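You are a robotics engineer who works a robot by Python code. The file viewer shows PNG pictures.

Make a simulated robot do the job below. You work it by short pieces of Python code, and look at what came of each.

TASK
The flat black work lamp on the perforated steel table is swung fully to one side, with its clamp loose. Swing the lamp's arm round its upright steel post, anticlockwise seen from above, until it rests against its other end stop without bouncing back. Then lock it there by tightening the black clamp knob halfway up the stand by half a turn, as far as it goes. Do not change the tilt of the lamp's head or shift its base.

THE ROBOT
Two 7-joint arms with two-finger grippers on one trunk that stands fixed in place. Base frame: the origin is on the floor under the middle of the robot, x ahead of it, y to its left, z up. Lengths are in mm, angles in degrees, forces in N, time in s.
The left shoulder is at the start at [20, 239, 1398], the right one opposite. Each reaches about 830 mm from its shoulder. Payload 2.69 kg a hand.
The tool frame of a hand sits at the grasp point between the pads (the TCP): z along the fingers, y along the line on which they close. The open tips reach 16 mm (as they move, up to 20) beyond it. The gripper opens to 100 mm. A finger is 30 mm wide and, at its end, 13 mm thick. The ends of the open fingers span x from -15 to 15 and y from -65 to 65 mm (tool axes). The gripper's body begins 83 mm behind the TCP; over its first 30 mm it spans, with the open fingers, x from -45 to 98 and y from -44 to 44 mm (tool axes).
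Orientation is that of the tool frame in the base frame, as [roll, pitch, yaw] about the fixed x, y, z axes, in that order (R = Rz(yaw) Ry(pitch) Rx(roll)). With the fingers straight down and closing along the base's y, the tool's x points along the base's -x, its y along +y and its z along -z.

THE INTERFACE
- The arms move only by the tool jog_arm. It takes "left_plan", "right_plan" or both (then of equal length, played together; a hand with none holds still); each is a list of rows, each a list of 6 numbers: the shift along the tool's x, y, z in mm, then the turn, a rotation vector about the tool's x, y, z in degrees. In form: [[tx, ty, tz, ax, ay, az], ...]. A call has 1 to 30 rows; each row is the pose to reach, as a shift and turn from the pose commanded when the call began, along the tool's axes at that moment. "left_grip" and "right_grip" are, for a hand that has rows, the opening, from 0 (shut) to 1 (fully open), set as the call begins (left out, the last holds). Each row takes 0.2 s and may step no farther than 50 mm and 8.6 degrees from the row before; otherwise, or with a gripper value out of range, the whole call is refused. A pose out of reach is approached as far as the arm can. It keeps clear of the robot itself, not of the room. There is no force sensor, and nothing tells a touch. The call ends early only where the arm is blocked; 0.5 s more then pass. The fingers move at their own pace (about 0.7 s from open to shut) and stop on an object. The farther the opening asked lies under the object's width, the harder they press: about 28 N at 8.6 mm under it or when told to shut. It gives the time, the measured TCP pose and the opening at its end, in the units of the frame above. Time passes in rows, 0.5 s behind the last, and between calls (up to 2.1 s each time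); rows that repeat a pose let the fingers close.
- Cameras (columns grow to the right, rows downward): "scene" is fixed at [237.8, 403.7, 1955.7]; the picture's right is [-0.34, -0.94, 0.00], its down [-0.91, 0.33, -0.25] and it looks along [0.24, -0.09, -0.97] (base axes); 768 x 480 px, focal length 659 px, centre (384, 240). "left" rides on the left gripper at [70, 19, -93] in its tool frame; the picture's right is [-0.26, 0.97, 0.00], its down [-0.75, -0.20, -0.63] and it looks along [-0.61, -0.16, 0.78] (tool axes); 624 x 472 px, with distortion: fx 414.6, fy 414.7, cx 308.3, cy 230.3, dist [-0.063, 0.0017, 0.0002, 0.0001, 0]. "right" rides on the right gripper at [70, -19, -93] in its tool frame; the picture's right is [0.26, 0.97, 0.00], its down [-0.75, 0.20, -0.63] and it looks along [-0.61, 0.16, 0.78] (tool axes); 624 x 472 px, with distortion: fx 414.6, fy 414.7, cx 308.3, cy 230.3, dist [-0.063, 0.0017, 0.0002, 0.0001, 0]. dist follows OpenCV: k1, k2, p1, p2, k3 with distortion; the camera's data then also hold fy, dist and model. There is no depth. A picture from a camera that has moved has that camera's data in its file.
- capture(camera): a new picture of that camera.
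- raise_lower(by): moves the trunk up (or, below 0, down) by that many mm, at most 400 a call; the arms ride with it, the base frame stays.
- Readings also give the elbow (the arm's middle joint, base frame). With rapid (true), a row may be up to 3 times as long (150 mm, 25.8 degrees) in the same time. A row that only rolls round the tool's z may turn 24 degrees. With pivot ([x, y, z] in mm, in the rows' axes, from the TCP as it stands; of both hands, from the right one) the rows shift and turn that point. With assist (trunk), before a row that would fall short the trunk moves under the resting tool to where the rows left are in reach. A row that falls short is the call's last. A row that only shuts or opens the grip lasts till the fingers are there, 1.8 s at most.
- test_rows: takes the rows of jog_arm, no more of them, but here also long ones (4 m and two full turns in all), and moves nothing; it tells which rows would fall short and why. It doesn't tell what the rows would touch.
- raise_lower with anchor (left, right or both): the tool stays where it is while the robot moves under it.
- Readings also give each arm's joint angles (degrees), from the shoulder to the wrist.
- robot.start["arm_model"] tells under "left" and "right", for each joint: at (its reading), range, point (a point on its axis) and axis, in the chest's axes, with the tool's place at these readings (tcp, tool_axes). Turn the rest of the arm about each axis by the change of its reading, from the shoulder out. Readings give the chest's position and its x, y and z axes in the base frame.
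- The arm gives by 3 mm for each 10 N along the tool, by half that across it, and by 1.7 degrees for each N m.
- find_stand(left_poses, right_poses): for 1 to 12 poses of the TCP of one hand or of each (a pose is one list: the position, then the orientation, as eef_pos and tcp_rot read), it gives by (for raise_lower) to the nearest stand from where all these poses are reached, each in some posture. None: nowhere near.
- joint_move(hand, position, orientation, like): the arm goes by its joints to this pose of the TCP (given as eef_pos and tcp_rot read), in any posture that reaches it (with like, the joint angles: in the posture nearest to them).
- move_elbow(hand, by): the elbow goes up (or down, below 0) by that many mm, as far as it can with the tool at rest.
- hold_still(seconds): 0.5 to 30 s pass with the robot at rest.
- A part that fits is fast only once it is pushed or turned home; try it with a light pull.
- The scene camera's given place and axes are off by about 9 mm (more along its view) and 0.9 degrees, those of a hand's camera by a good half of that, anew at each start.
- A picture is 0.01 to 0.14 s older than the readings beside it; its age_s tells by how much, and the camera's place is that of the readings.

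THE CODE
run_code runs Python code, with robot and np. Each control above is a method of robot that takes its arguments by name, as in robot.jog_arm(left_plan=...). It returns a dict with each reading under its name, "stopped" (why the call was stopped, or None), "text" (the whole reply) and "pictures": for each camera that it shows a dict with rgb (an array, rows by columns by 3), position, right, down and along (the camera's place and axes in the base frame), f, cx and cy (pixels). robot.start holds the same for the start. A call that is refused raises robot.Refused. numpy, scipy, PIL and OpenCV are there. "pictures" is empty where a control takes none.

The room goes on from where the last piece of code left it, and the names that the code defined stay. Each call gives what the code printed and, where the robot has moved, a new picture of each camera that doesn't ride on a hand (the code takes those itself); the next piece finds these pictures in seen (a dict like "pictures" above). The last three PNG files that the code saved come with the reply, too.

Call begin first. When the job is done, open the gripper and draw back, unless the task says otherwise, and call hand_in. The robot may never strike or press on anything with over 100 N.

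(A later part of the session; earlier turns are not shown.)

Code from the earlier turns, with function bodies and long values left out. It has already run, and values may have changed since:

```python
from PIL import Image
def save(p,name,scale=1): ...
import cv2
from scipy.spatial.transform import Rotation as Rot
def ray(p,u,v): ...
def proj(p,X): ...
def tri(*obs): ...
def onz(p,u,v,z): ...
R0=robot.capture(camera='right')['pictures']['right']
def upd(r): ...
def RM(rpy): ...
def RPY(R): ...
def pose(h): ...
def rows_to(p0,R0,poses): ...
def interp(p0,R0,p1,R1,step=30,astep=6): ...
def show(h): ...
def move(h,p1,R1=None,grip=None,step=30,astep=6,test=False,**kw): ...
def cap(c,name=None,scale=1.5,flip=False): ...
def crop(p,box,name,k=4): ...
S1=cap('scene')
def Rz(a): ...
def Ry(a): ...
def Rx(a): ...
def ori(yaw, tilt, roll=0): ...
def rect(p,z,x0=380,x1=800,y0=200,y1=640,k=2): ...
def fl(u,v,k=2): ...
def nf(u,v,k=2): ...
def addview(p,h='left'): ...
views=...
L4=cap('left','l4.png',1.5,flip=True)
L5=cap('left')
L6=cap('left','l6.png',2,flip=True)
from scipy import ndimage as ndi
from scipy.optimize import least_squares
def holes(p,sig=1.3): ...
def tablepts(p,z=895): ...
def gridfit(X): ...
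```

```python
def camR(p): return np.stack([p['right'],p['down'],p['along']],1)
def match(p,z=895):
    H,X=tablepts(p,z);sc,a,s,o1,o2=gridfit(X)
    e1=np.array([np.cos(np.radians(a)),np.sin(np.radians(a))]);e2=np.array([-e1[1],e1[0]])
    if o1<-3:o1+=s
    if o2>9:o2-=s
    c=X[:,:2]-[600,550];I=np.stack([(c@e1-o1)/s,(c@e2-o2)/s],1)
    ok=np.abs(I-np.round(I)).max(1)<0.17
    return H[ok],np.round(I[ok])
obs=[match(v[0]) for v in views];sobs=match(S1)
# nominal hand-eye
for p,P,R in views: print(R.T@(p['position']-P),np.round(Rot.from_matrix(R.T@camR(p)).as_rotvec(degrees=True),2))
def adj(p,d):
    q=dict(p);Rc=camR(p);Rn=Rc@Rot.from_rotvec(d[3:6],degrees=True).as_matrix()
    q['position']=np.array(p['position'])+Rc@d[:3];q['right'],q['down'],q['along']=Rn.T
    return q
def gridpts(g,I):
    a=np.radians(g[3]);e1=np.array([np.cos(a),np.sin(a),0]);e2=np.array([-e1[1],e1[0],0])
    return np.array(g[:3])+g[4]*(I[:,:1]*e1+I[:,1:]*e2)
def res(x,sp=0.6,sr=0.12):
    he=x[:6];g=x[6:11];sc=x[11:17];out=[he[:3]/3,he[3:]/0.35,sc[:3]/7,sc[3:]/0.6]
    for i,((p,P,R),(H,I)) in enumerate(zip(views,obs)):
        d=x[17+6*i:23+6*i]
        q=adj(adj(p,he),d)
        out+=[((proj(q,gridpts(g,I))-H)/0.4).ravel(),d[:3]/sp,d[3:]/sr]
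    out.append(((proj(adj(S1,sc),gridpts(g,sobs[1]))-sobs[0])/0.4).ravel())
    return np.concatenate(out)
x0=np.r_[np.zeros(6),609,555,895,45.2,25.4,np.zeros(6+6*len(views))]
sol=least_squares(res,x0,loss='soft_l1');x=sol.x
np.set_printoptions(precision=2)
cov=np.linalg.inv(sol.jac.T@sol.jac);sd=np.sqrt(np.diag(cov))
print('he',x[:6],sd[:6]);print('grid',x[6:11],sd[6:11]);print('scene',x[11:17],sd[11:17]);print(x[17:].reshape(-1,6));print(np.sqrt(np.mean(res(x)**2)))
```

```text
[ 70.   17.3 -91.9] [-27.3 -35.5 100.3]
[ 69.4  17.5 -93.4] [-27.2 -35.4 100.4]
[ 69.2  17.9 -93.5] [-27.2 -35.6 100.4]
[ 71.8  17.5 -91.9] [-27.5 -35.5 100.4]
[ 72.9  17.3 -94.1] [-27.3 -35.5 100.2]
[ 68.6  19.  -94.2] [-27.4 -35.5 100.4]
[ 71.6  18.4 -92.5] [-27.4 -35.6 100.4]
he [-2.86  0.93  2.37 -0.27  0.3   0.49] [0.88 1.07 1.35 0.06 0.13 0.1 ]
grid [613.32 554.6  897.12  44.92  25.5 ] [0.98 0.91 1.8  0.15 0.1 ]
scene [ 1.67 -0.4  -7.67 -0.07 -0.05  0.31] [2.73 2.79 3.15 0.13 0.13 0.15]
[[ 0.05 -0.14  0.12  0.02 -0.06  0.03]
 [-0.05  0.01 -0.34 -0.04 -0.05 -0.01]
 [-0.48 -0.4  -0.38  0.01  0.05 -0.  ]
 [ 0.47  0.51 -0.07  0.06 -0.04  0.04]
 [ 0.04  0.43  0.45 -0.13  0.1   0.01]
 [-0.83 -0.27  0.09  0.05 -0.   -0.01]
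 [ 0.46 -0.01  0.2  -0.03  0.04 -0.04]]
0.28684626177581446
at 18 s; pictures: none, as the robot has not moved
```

```python
HE=x[:6].copy();GRID=x[6:11].copy();SC=x[11:17].copy()
C=[adj(adj(v[0],HE),x[17+6*i:23+6*i]) for i,v in enumerate(views)]
Sc=adj(S1,SC)
def zoomat(p,X,half=50,k=5,flip=True,marks=(),lines=()):
    u,v=proj(p,X);u0=int(round(u-half));v0=int(round(v-half))
    im=Image.fromarray(p['rgb']).crop((u0,v0,u0+2*half,v0+2*half)).resize((2*half*k,2*half*k),Image.BICUBIC)
    a=np.array(im);a=(255*(a/255.)**0.6).astype(np.uint8).copy()
    f=lambda X:(proj(p,X)-[u0,v0]+0.5)*k-0.5
    for m in marks:
        q=f(m);cv2.circle(a,tuple(np.round(q).astype(int)),2,(255,0,0),-1)
    for l in lines:
        q=f(np.array(l));cv2.polylines(a,[np.round(q).astype(np.int32)],False,(0,255,0),1)
    if flip:a=a[::-1,::-1]
    return a
print('posttop',tri((C[1],*nf(628,576)),(C[2],*fl(709,475)),(C[3],*fl(645,381)),(C[6],*fl(701,593)),(Sc,*nf(600+271,520+482,4))))
print('nut',tri((C[1],*nf(624,386)),(C[2],*fl(747,832)),(C[3],*fl(719,820)),(C[6],*fl(694,817))))
print('rodtop',tri((C[2],*fl(665,268)),(C[3],*fl(579,175)),(C[6],*fl(653,430)),(C[4],*fl(809,425,1.5))))
K=np.array([484,562,1077.])
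ims=[zoomat(C[i],K+[8,-10,0],half=40,k=6) for i in (1,2,3,4,6)]+[zoomat(Sc,K+[8,-10,0],half=24,k=10,flip=False)]
Image.fromarray(np.vstack([np.hstack(ims[:3]),np.hstack(ims[3:])])).save('k.png')
```

```text
posttop (array([ 499.92,  537.71, 1131.35]), [0.5, 0.2, 0.0, 0.1, 0.3])
nut (array([499.74, 538.1 , 956.08]), [0.2, 0.5, 0.2, 0.2])
rodtop (array([ 517.26,  539.56, 1205.5 ]), [0.7, 0.3, 0.3, 0.9])
at 18 s; pictures: k.png
```

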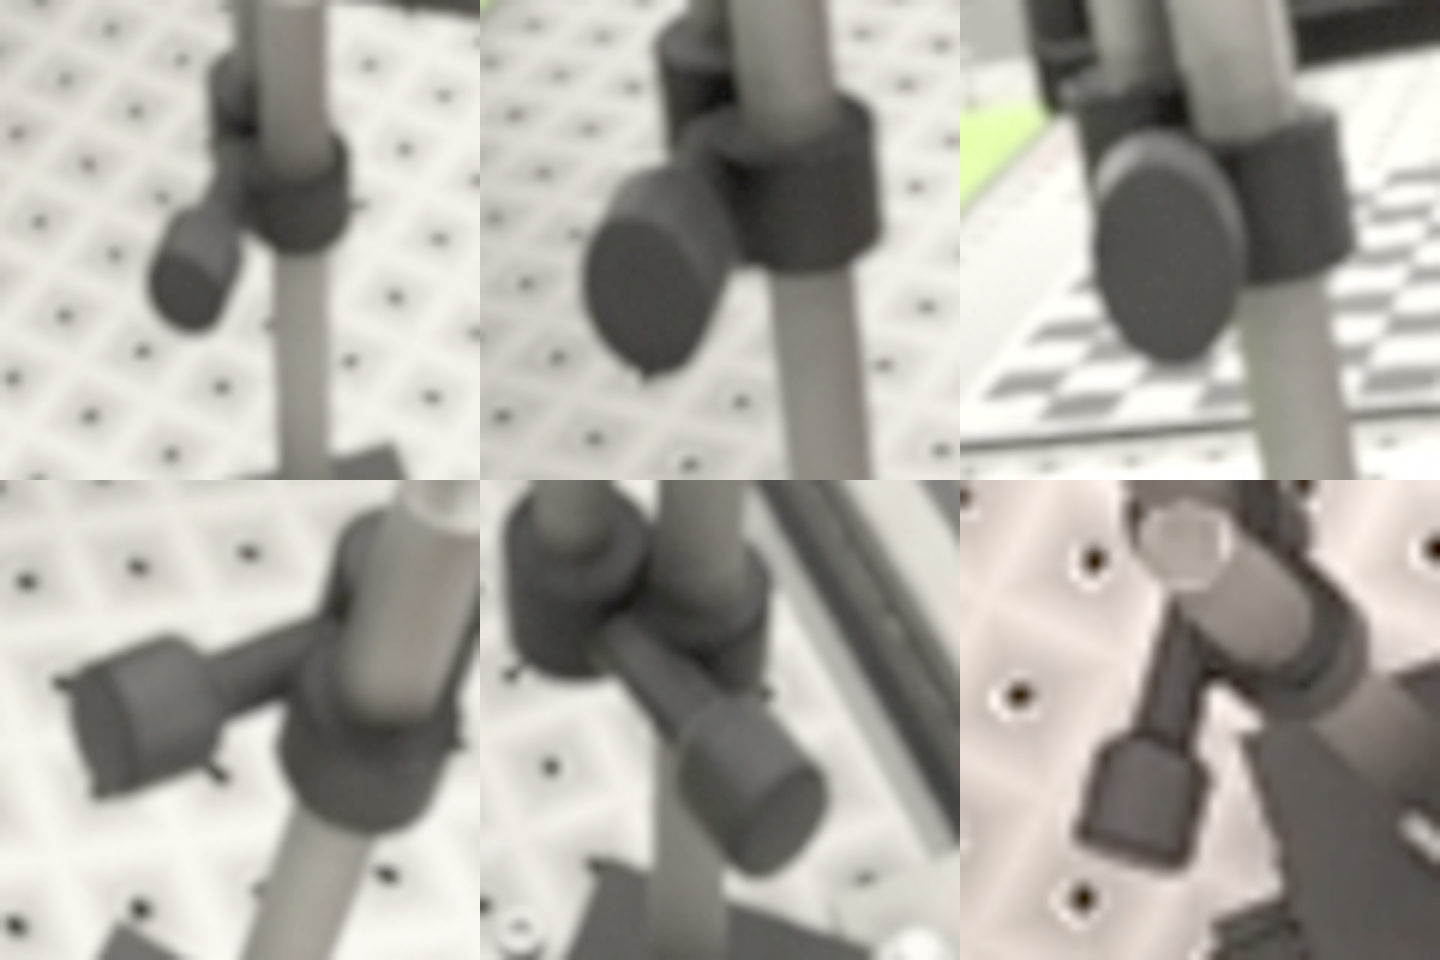

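```python
def untile(p,X,a,b,half,k,flip=True):
    u,v=proj(p,X);u0=int(round(u-half));v0=int(round(v-half))
    if flip:a,b=2*half*k-1-a,2*half*k-1-b
    return (p,u0+(a+0.5)/k-0.5,v0+(b+0.5)/k-0.5)
Xc=K+[8,-10,0]
F,e=tri(*[untile(C[i],Xc,a,b,40,6) for i,a,b in [(1,188,293),(2,165,296),(3,205,260),(4,103,257),(6,300,345)]]);print(F,e)
POST=np.array([499.8,537.9,0])
for a,b in [(1132-960,860-480),(1150-960,745-480),(1188-960,615-480)]:
    print(onz(*untile(Sc,Xc,a,b,24,10,False),F[2]))
for a,b in [(215,685-480),(310,645-480)]: print(onz(*untile(C[4],Xc,a,b,40,6),F[2]))
for a,b in [(610-480,635-480),(680-480,712-480)]: print(onz(*untile(C[6],Xc,a,b,40,6),F[2]))
def knoblines(F,hd,a=8.2,b=12,L=15,phi=0,shaft=30):
    n=np.array([np.cos(np.radians(hd)),np.sin(np.radians(hd)),0]);s=np.array([-n[1],n[0],0]);z=np.array([0,0,1.])
    c,sn=np.cos(np.radians(phi)),np.sin(np.radians(phi));s2=c*s+sn*z;z2=-sn*s+c*z
    t=np.linspace(0,2*np.pi,40)[:,None];E=a*np.cos(t)*s2+b*np.sin(t)*z2
    return [F+E,F-L*n+E,np.array([F,F-(L+shaft)*n])]
ls=knoblines(F,148)
ims=[zoomat(C[i],Xc,half=40,k=6,lines=ls) for i in (1,2,3,4,6)]+[zoomat(Sc,Xc,half=24,k=10,flip=False,lines=ls)]
Image.fromarray(np.vstack([np.hstack(ims[:3]),np.hstack(ims[3:])])).save('k.png')
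Xt=np.array([540,520,1190.])
ims=[zoomat(C[i],Xt,half=60,k=4) for i in (1,2,5,4,6)]+[zoomat(Sc,Xt,half=40,k=6,flip=False)]
Image.fromarray(np.vstack([np.hstack(ims[:3]),np.hstack(ims[3:])])).save('t.png')
```

```text
[ 477.69  564.72 1080.14] [0.5, 0.2, 0.5, 0.9, 0.8]
[ 476.47  565.64 1080.14]
[ 490.96  558.74 1080.14]
[ 506.64  548.6  1080.14]
[ 492.73  555.72 1080.14]
[ 506.02  548.04 1080.14]
[ 509.54  546.94 1080.14]
[ 496.02  554.75 1080.14]
at 18 s; pictures: k.png, t.png
```

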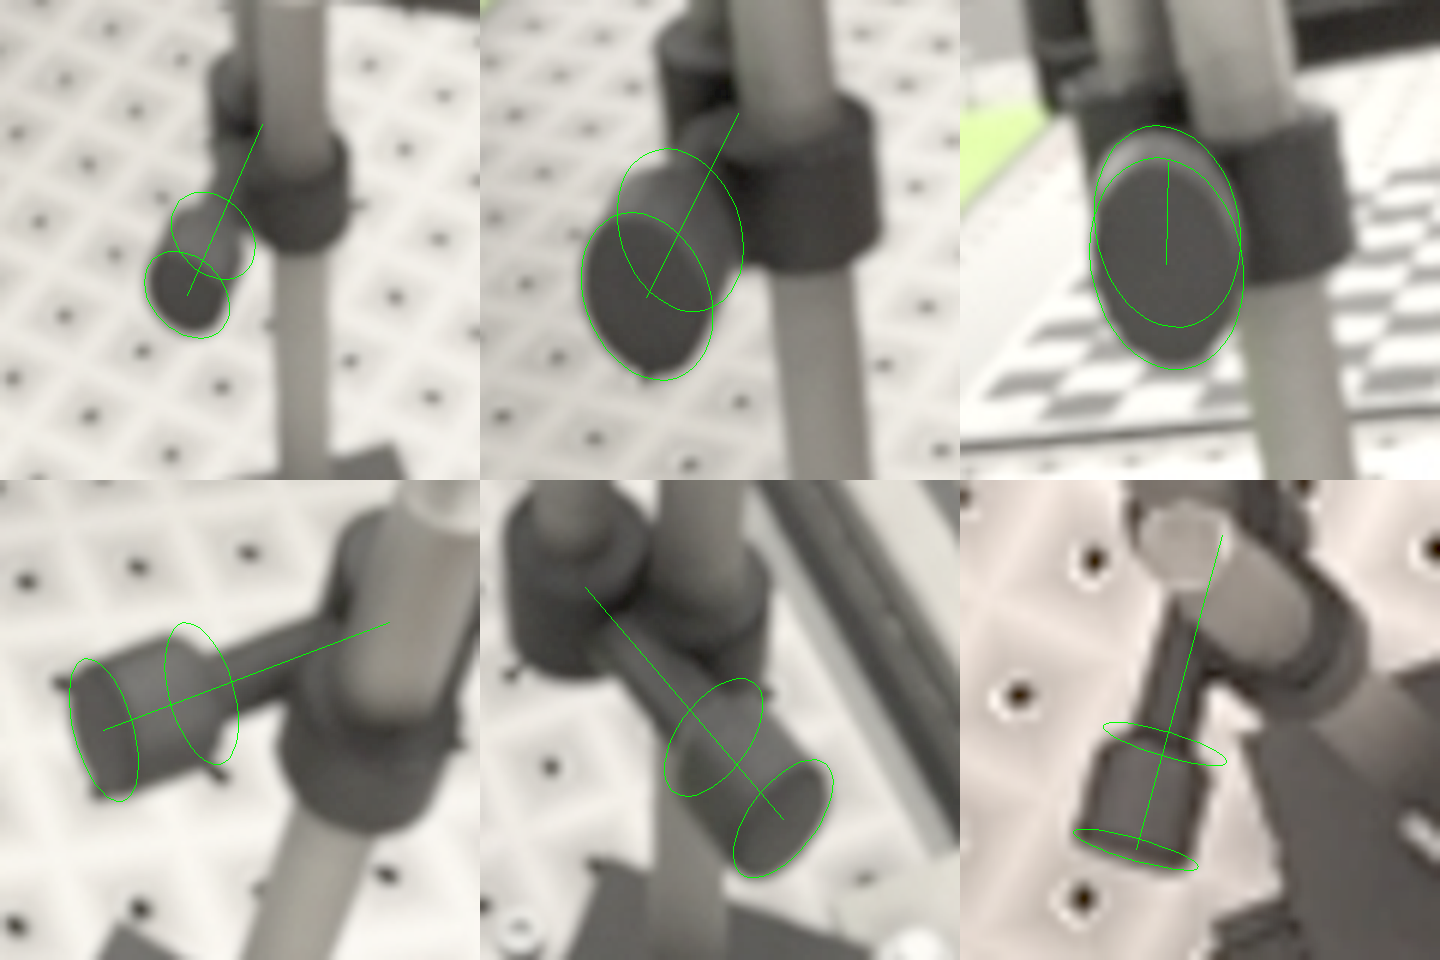

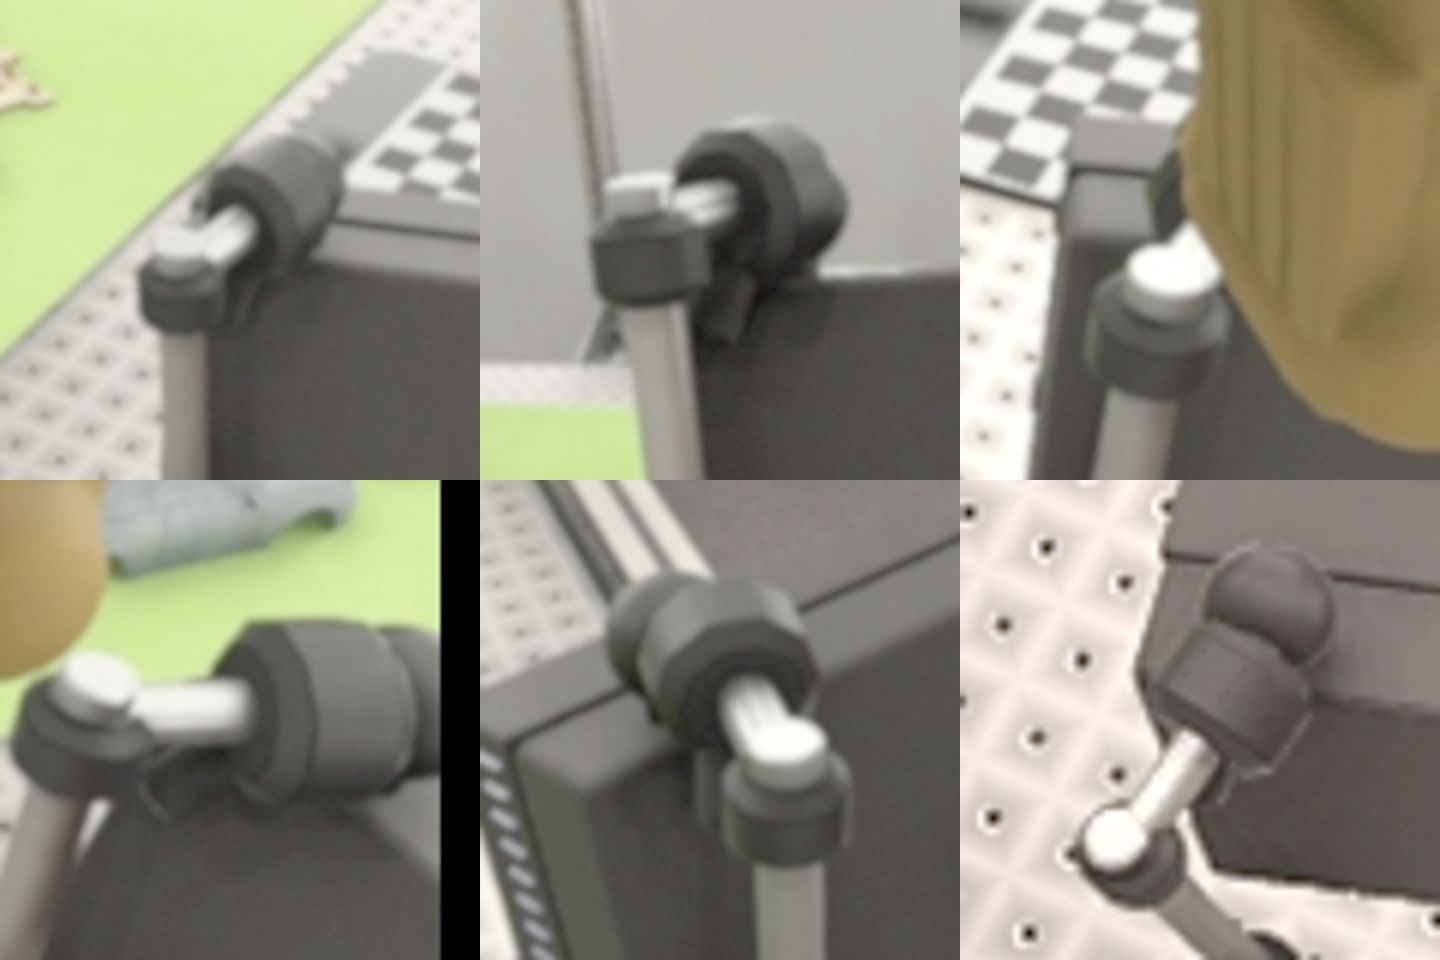

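```python
Hf,e=tri(*[untile(C[i],Xt,a,b,60,4) for i,a,b in [(1,240,218),(2,255,200),(4,248,232),(6,265,212)]],untile(Sc,Xt,240,265,40,6,False));print('housing face',Hf,e)
Bl,e=tri(untile(C[6],Xt,182,148,60,4),untile(C[2],Xt,320,205,60,4),untile(Sc,Xt,310,127,40,6,False),(C[0],718/1.5,402/1.5));print('ball',Bl,e)
# head corners
hb1,e=tri((C[1],*nf(434,545)),(C[6],*fl(813,498)),(Sc,*nf(600+613,520+445,4)));print('back bottom far',hb1,e)
ht1,e=tri((C[3],*fl(864,223)),(C[6],*fl(797,340)),(C[1],*nf(404,700)));print('back top far',ht1,e)
hf1,e=tri((C[0],*nf(517,394,1.5)),(C[6],*fl(752,322)),(Sc,*nf(600+633,520+163,4)));print('front top far',hf1,e)
hf0,e=tri((C[6],*fl(487,407)),(Sc,*nf(600+237,520+114,4)));print('front top near',hf0,e)
hb0,e=tri((C[6],*fl(603,626)),(Sc,*nf(600+253,520+398,4)));print('back bottom near',hb0,e)
def circ(c,n,r):
    n=np.array(n,float);n/=np.linalg.norm(n);a=np.cross(n,[0.01,0,1]);a/=np.linalg.norm(a);b=np.cross(n,a);t=np.linspace(0,2*np.pi,40)[:,None]
    return c+r*(np.cos(t)*a+np.sin(t)*b)
ld=(Bl-Hf);print(np.linalg.norm(ld));ld/=np.linalg.norm(ld);print(ld,np.degrees(np.arctan2(ld[1],ld[0])))
ls=[circ(Hf+2*ld,ld,14.5),circ(Hf+18*ld,ld,14.5),np.array([Hf-25*ld,Bl]),circ(Bl,[0,0,1],12.5)]
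ims=[zoomat(C[i],Xt,half=60,k=4,lines=ls) for i in (1,2,3,4,6)]+[zoomat(Sc,Xt,half=40,k=6,flip=False,lines=ls)]
Image.fromarray(np.vstack([np.hstack(ims[:3]),np.hstack(ims[3:])])).save('t.png')
```

```text
housing face [ 533.52  519.44 1197.72] [1.9, 1.9, 1.1, 1.0, 1.1]
ball [ 559.9   498.2  1190.78] [2.0, 3.0, 1.4, 0.9]
back bottom far [ 482.41  430.47 1096.74] [0.4, 0.5, 0.3]
back top far [ 503.44  418.16 1177.06] [2.1, 3.7, 5.4]
front top far [ 539.7   392.99 1169.29] [4.0, 11.5, 7.7]
front top near [ 608.73  506.56 1167.9 ] [0.1, 0.1]
back bottom near [ 542.1   540.65 1094.71] [0.2, 0.2]
34.57419923528257
[ 0.76 -0.61 -0.2 ] -38.839234297633155
at 18 s; pictures: t.png
```

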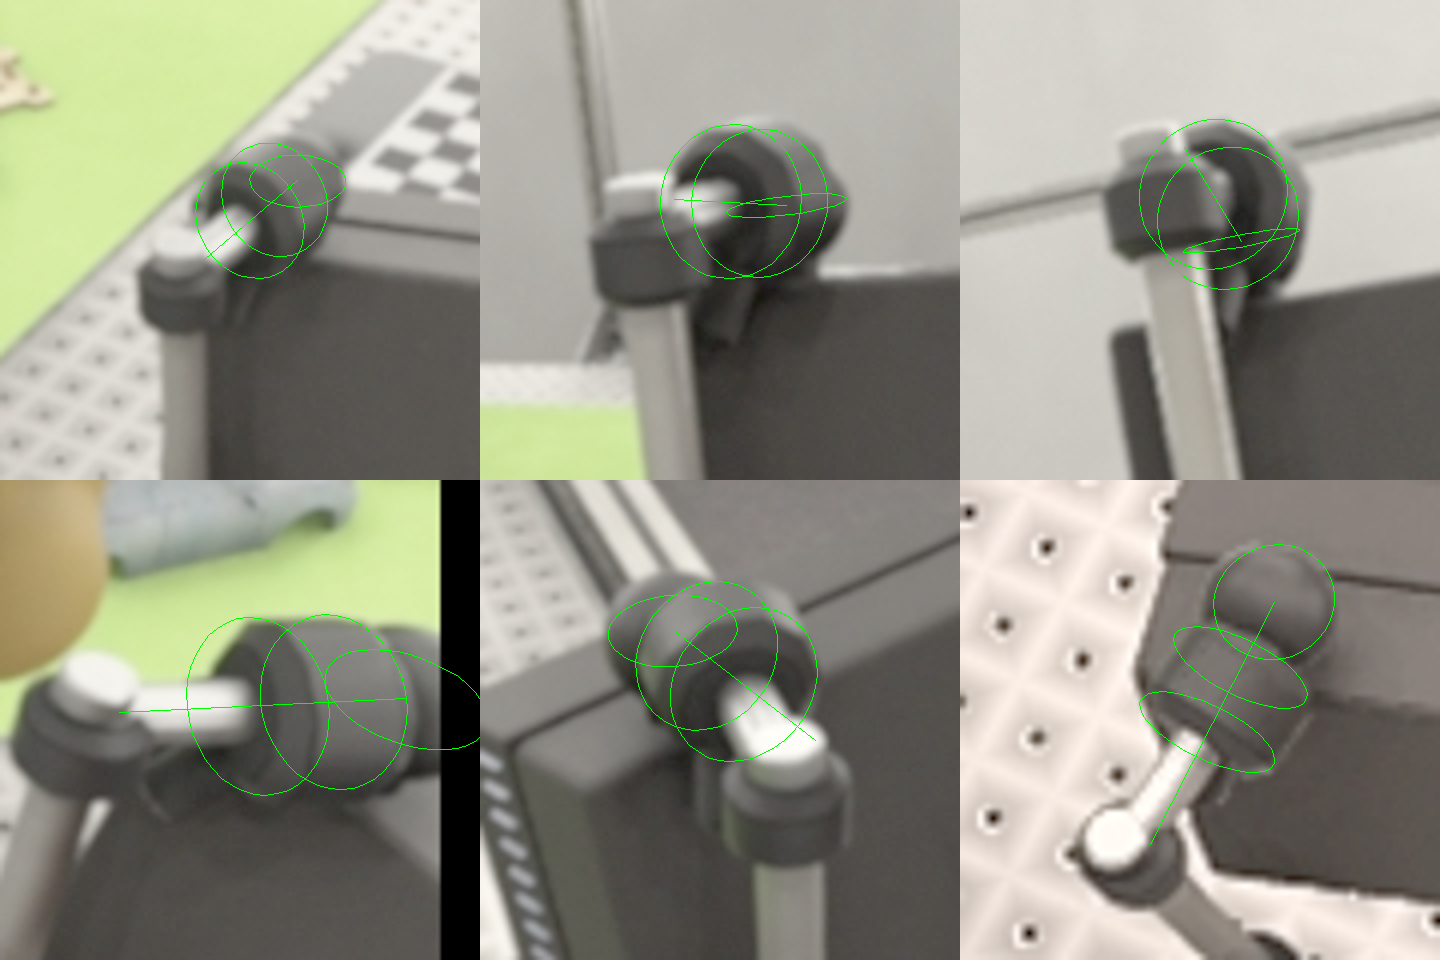

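```python
move('left',[541,512,1290],ori(-42,15),test=True)
move('left',[541,512,1290],ori(-42,15),grip=0.5)
move('right',[460,170,1300],ori(65,15),test=True)
```

```text
every row is in reach
left [543.9, 512.7, 1288.2] [179.2, 15.4, 138.0] w 50.0 j [132.6, 20.0, -32.9, 63.3, 30.2, -65.4, -90.1] elb [253.3, 365.4, 1581.8] stop None t 20.7
every row is in reach
at 21 s; pictures: scene
```

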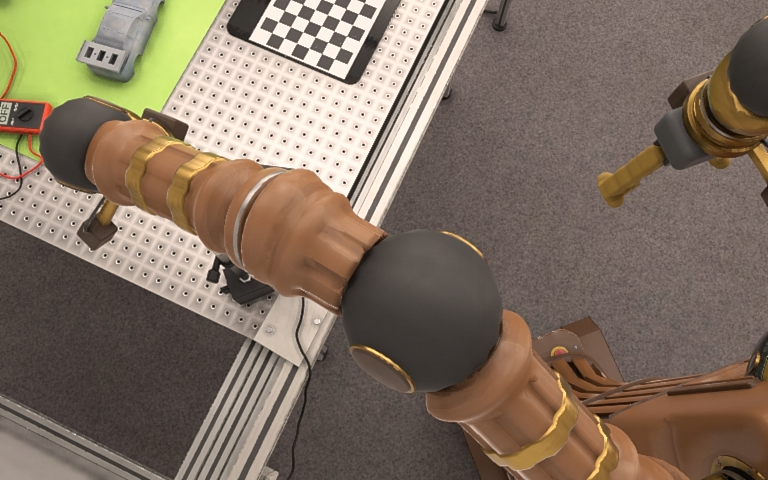

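```python
move('right',[460,170,1300],ori(65,15))
for i in range(3):
    upd(robot.hold_still(seconds=0.5));show('left')
r=robot.capture(camera='left');print(r['text'])
L7=cap('left','l.png',2,flip=True);addview(L7)
R1=cap('right','r.png',2,flip=True)
```

```text
right [458.3, 169.9, 1302.0] [-180.0, 15.0, -115.2] w 99.9 j [110.9, -8.6, 82.9, 70.2, 108.6, 72.9, -167.2] elb [314.4, -160.4, 1507.5] stop None t 24.4
left [543.6, 512.7, 1288.4] [179.2, 15.4, 138.0] w 50.0 j [132.6, 20.0, -32.9, 63.4, 30.2, -65.3, -90.2] elb [253.3, 365.4, 1581.8] stop None t 24.9
left [543.7, 512.7, 1288.5] [179.2, 15.4, 138.0] w 50.0 j [132.7, 20.0, -32.9, 63.4, 30.2, -65.3, -90.2] elb [253.3, 365.4, 1581.8] stop None t 25.4
left [543.7, 512.7, 1288.5] [179.2, 15.4, 138.0] w 50.0 j [132.7, 20.0, -32.9, 63.4, 30.2, -65.3, -90.2] elb [253.3, 365.4, 1581.8] stop None t 25.9
taken
at 26 s; pictures: scene, l.png, r.png
```

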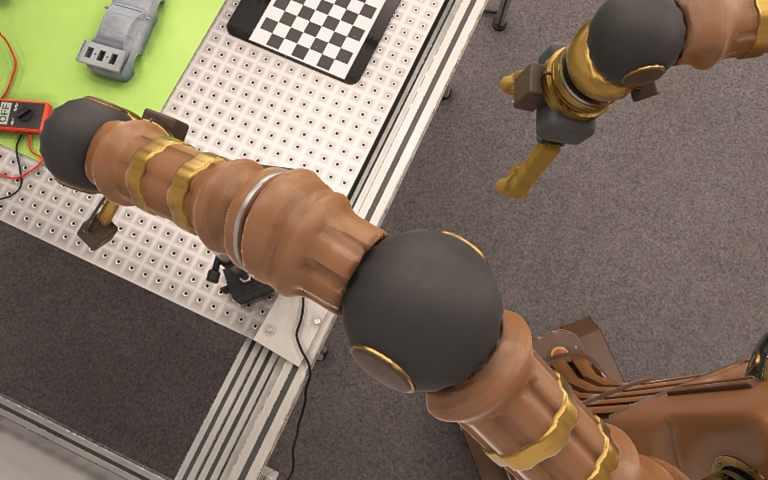

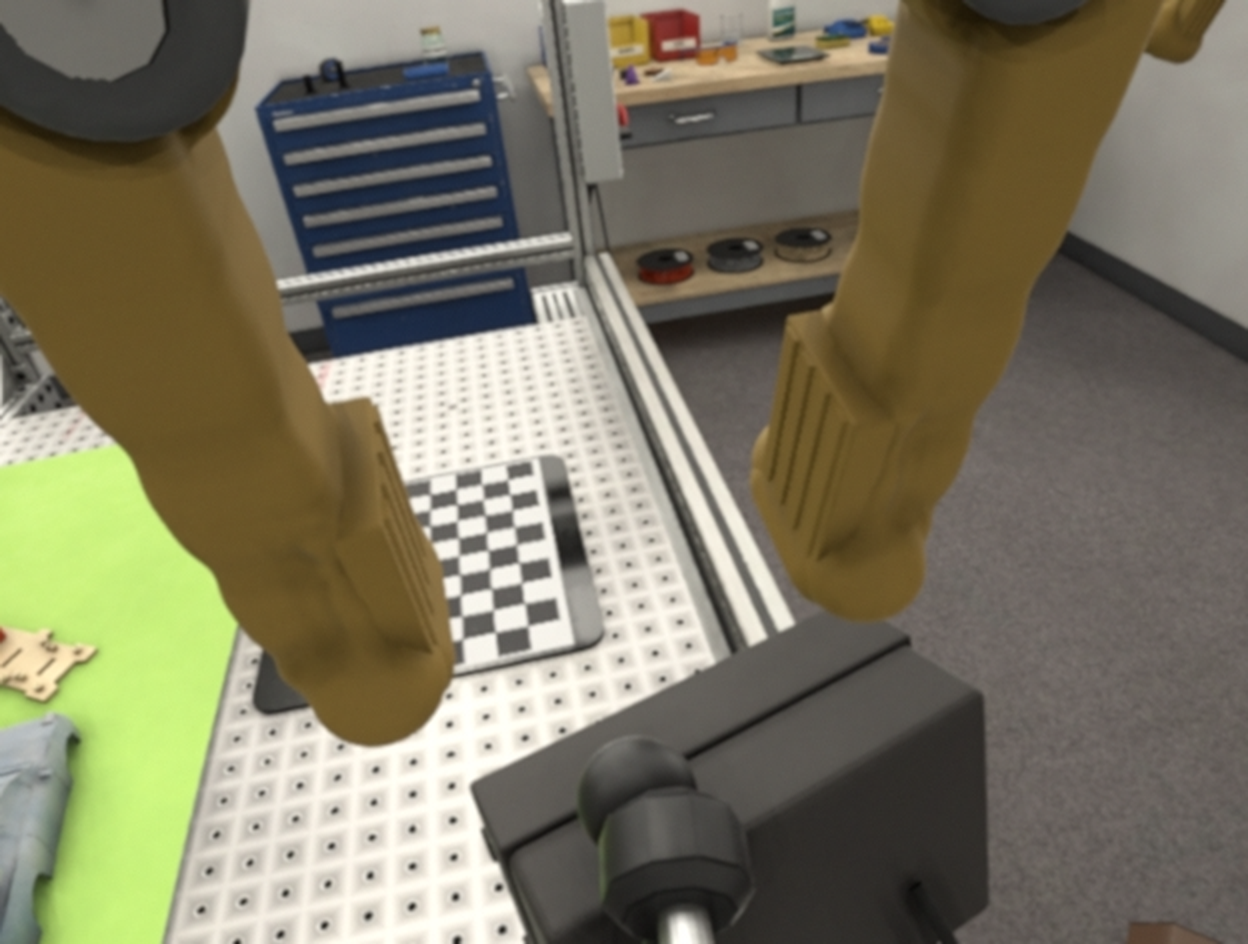

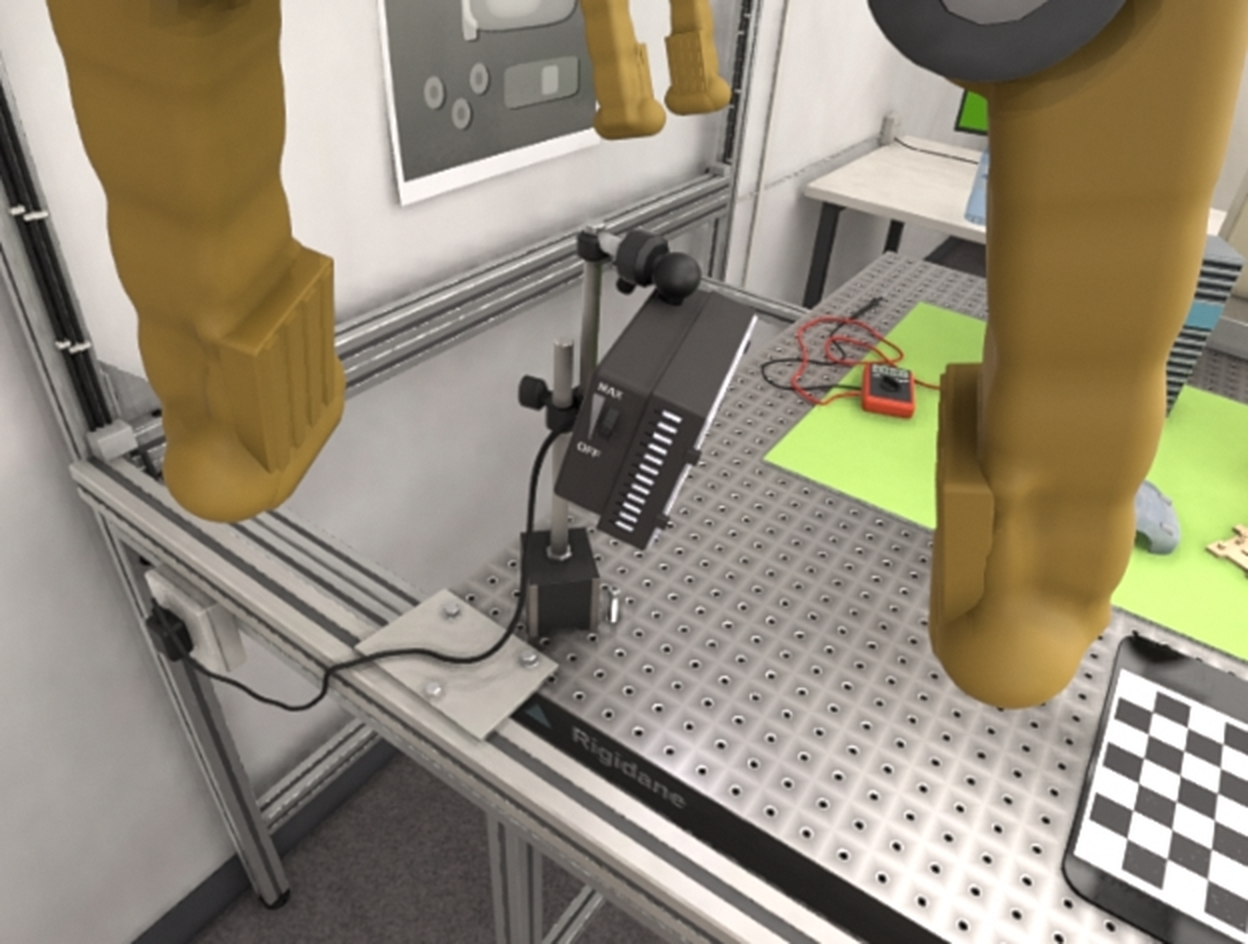

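```python
def refine(p,he,sp=1.5,sr=0.3,tol=0.3,verbose=True):
    q=adj(p,he)
    H=holes(p);X=np.array([onz(q,u,v,GRID[2]) for u,v in H])
    dist=np.linalg.norm(X-q['position'],axis=1)
    ok=(X[:,0]+X[:,1]>1000)&(X[:,1]-X[:,0]<135)&(X[:,0]+X[:,1]<1500)&(X[:,1]-X[:,0]>-600)&(dist<850)&((X-q['position'])@q['along']>0)
    H=H[ok];X=X[ok]
    if len(H)<10:
        print('few holes',len(H));return q
    a=np.radians(GRID[3]);E=np.array([[np.cos(a),np.sin(a),0],[-np.sin(a),np.cos(a),0]])
    I=(X-GRID[:3])@E.T/GRID[4]
    off=np.angle(np.exp(2j*np.pi*I).mean(0))/2/np.pi
    Ir=np.round(I-off);ok=np.abs(I-off-Ir).max(1)<tol
    H=H[ok];G=gridpts(GRID,Ir[ok])
    f=lambda d:np.r_[((proj(adj(q,d),G)-H)/0.3).ravel(),d[:3]/sp,d[3:]/sr]
    s=least_squares(f,np.zeros(6),loss='soft_l1')
    if verbose:print('refine n',len(H),'off',off*25.4,'d',s.x,'rms',np.sqrt(np.median(f(s.x)**2))*0.3)
    return adj(q,s.x)
C7=refine(L7,HE);R1c=refine(R1,np.zeros(6),5,0.8);R0c=refine(R0,np.zeros(6),5,0.8)
P,R=pose('left');print(R.T@(L7['position']-P))
Bl,e=tri((C7,*fl(636,793)),(R1c,*fl(677,275)),untile(Sc,Xt,310,127,40,6,False));print('ball',Bl,e)
Hf,e=tri((C7,*fl(684,907)),untile(C[4],Xt,252,232,60,4),untile(C[6],Xt,265,205,60,4),untile(Sc,Xt,243,258,40,6,False));print('hf',Hf,e)
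print(tri((R1c,*fl(563,341)),(C[6],*fl(701,593)),(C[2],*fl(709,475))))
ld=(Bl-Hf);print(np.linalg.norm(ld));ld/=np.linalg.norm(ld);print(ld,np.degrees(np.arctan2(ld[1],ld[0])))
ls=[circ(Hf+3*ld,ld,15),circ(Hf+18*ld,ld,15),np.array([Hf-25*ld,Bl])]
ims=[zoomat(c,Xt,half=60,k=4,lines=ls) for c in (R1c,C[2],C7,C[4],C[6])]+[zoomat(Sc,Xt,half=40,k=6,flip=False,lines=ls)]
Image.fromarray(np.vstack([np.hstack(ims[:3]),np.hstack(ims[3:])])).save('t.png')
```

```text
refine n 73 off [2.5  0.76] d [-1.02 -0.94 -0.41 -0.16 -0.17 -0.02] rms 0.12028095110737283
refine n 151 off [6.58 7.75] d [-6.46 -6.8  -7.51 -0.05  0.3   0.03] rms 0.09083471210643733
refine n 83 off [11.09  0.35] d [-6.22 -6.04 -5.63  0.16  0.05  0.13] rms 0.09166704976159167
[ 70.28  20.34 -93.87]
ball [ 559.21  499.89 1190.59] [0.8, 0.7, 0.6]
hf [ 534.15  519.11 1197.02] [1.4, 1.1, 1.1, 0.3]
(array([ 500.09,  537.76, 1131.65]), [0.5, 0.3, 0.4])
32.22901024191293
[ 0.78 -0.6  -0.2 ] -37.47892265238486
at 26 s; pictures: t.png
```

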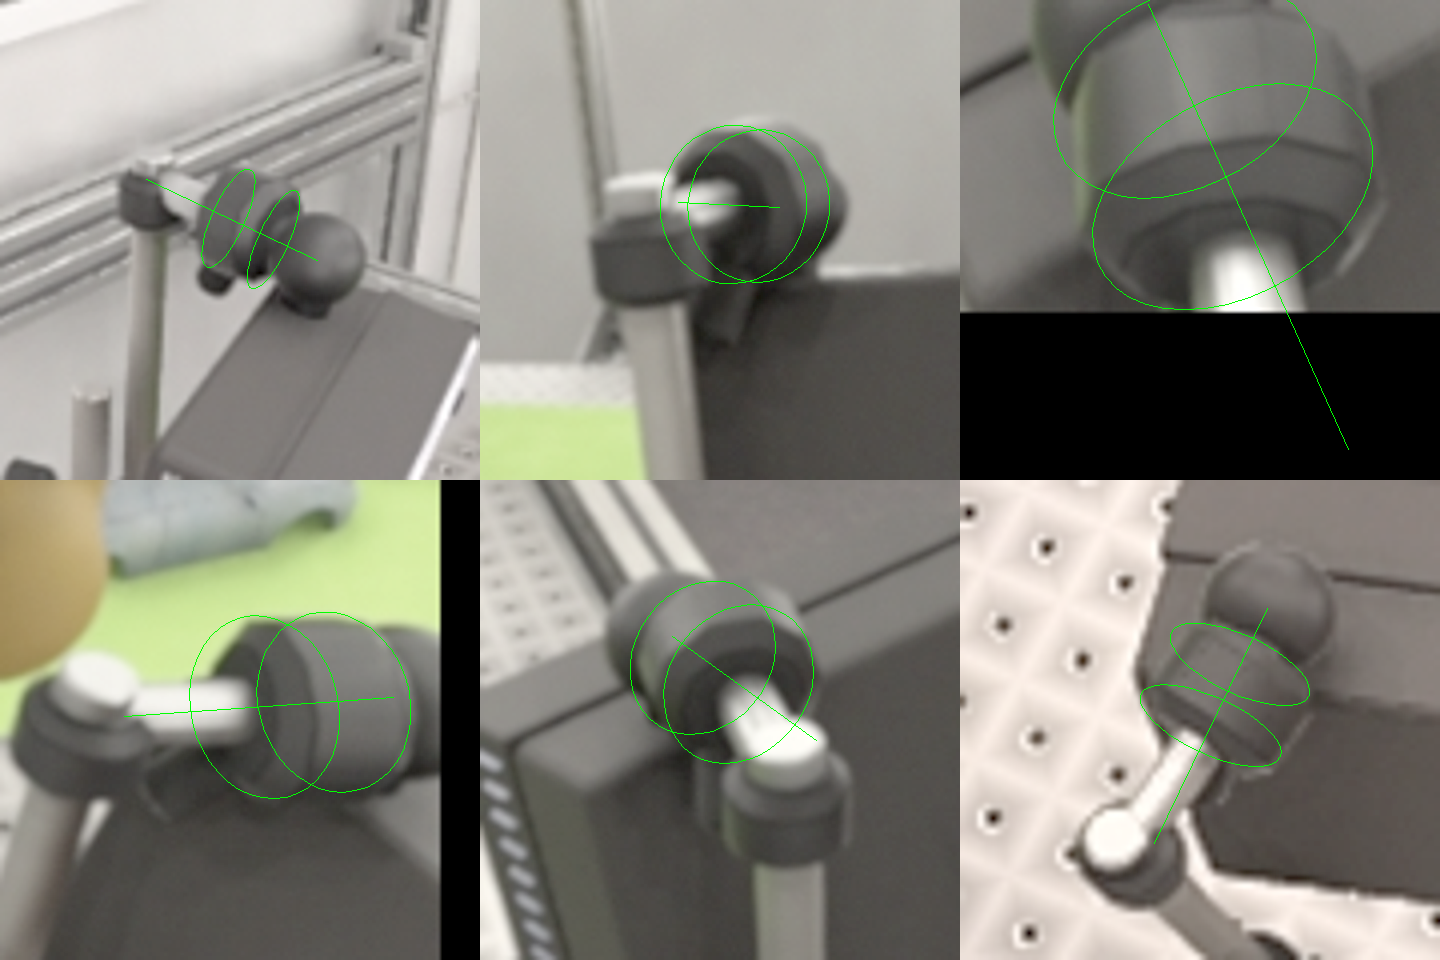

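```python
HER=np.array([-6.35,-6.4,-6.6,0.05,0.17,0.08])
cmd={'left':pose('left'),'right':pose('right')}
def go(h,poses,grip=None,quiet=False,**kw):
    p0,R0=cmd[h]
    rows=rows_to(p0,R0,poses);assert len(rows)<=30,len(rows)
    a={h+'_plan':rows}
    if grip is not None:a[h+'_grip']=grip
    r=upd(robot.jog_arm(**a,**kw))
    cmd[h]=(np.array(poses[-1][0],float),np.array(poses[-1][1]))
    P,R=pose(h)
    if not quiet:
        show(h);print('  meas-cmd',P-cmd[h][0],Rot.from_matrix(R@cmd[h][1].T).as_rotvec(degrees=True))
    if r['stopped']: print('STOPPED',r['stopped'],r['text']);cmd[h]=pose(h)
    return r
def goto(h,p1,R1=None,grip=None,step=25,astep=6,test=False,**kw):
    p0,R0=cmd[h]
    if R1 is None:R1=R0
    ps=interp(p0,R0,np.array(p1,float),R1,step,astep)
    if test:
        print(robot.test_rows(**{h+'_plan':rows_to(p0,R0,ps)})['text']);return
    return go(h,ps,grip,**kw)
def swing(P,R,a): return POST+Rz(a)@(np.array(P,float)-POST),Rz(a)@R
PP=np.array([543,511,1204.]);RP=ori(-45,15)
p0,R0_=cmd['left']
print(robot.test_rows(left_plan=rows_to(p0,R0_,[(PP,RP)]+[swing(PP,RP,a) for a in range(10,141,10)]))['text'])
goto('left',PP+[0,0,35],RP,step=15)
L8=cap('left','l.png',2,flip=True);C8=refine(L8,HE)
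R2=cap('right');Image.fromarray(zoomat(R1c|{'rgb':R2['rgb']},Xt,half=100,k=5)).save('r.png')
```

```text
every row is in reach
left [542.7, 509.6, 1239.0] [179.8, 14.7, 135.0] w 50.0 j [128.4, 21.8, -29.6, 64.4, 29.9, -61.1, -94.1] elb [267.2, 372.4, 1562.3] stop None t 27.3
  meas-cmd [-0.3 -1.4  0. ] [0.35 0.08 0.05]
refine n 64 off [0.1  2.01] d [-1.41  0.64  0.64 -0.07  0.04  0.04] rms 0.16703879006971573
at 27 s; pictures: scene, l.png, r.png
```

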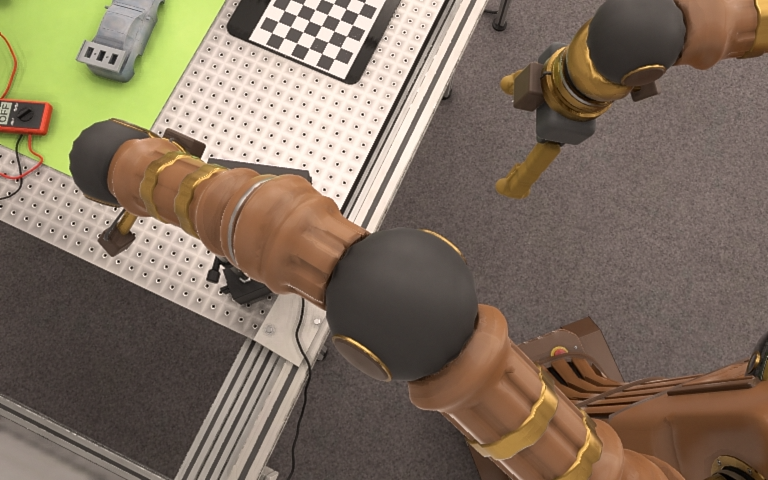

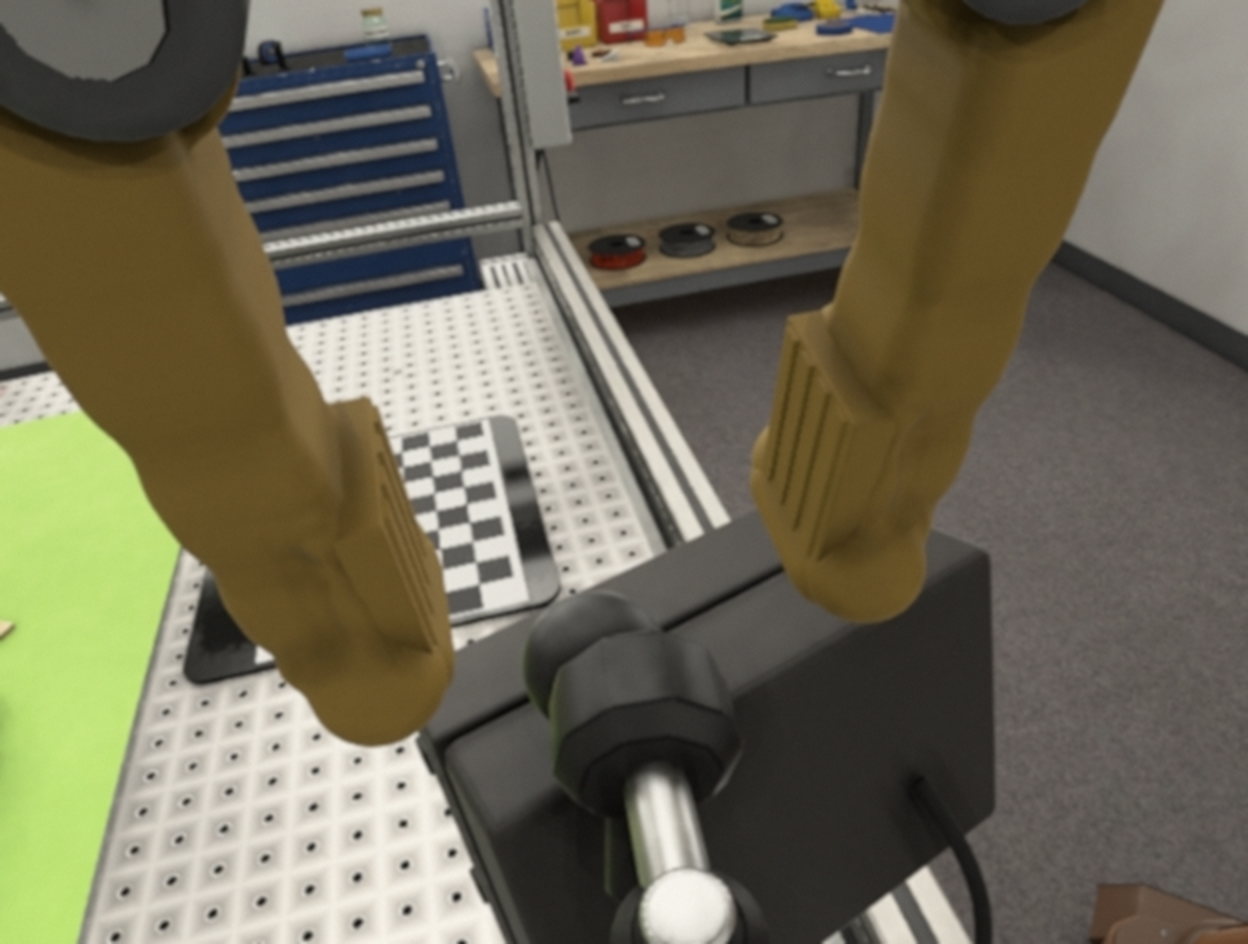

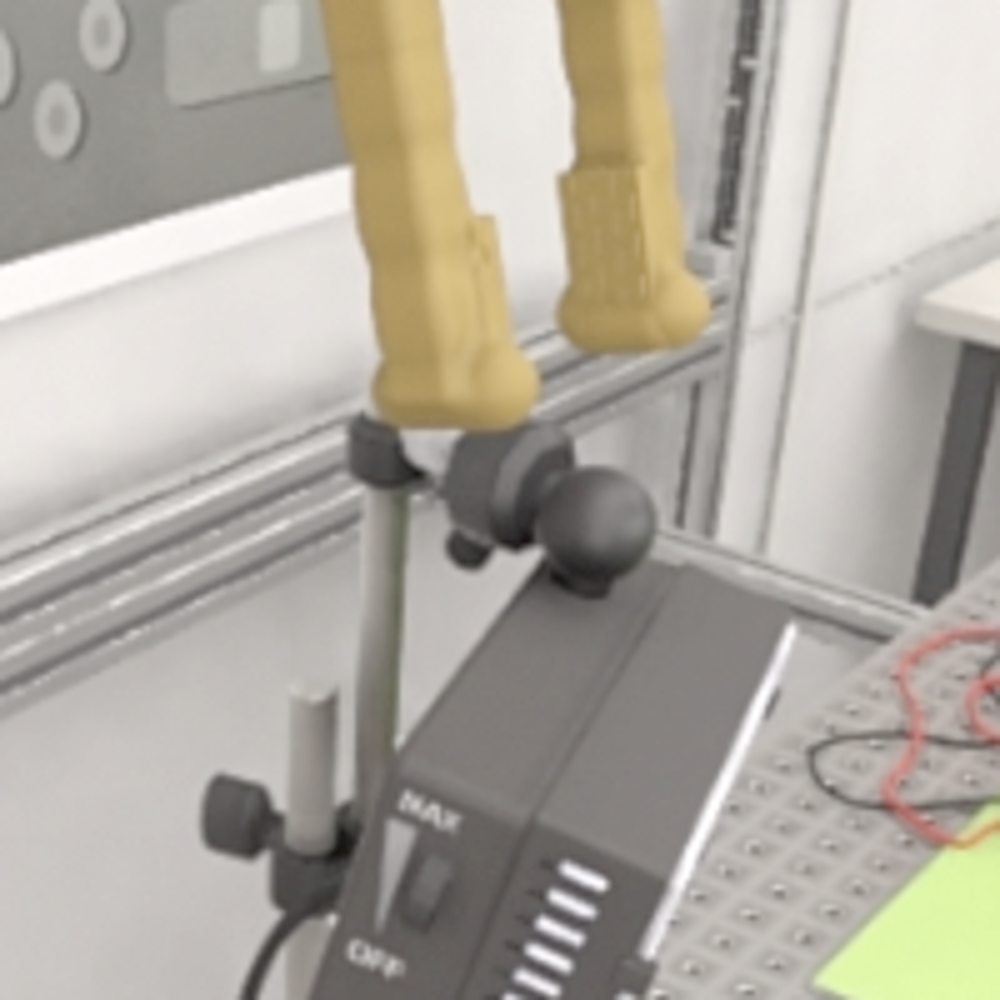

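```python
# side face of the head: plane points for photometric tracking
pa,e=tri((R1c,*fl(609,389)),(R0c,*nf(931,471,1.5)));print('MAX',pa,e)
pb,e=tri((R1c,*fl(589,449)),(R0c,*nf(919,423,1.5)));print('OFF',pb,e)
pc,e=tri((R1c,*fl(671,414)),(R0c,*nf(884,487,1.5)));print('vent top',pc,e)
pd,e=tri((R1c,*fl(623,528)),(R0c,*nf(860,395,1.5)));print('vent bot',pd,e)
goto('left',PP,RP,step=7)
L9=cap('left','l.png',2,flip=True);C9=refine(L9,HE)
R2=cap('right');Image.fromarray(zoomat(R1c|{'rgb':R2['rgb']},Xt,half=100,k=5)).save('r.png')
```

```text
MAX [ 506.05  407.83 1171.68] [0.6, 0.6]
OFF [ 499.84  420.34 1129.75] [0.2, 0.2]
vent top [ 535.14  397.27 1163.4 ] [0.0, 0.0]
vent bot [ 518.71  409.79 1083.95] [0.6, 0.6]
left [544.5, 510.0, 1204.5] [179.8, 14.7, 135.0] w 50.0 j [125.2, 23.1, -27.5, 65.0, 30.4, -57.4, -95.3] elb [271.6, 377.5, 1543.4] stop None t 28.8
  meas-cmd [ 1.5 -1.   0.5] [0.35 0.08 0.05]
refine n 60 off [-1.12  0.42] d [-1.33  1.21 -0.31  0.12  0.02  0.15] rms 0.20327162605989343
at 29 s; pictures: scene, l.png, r.png
```

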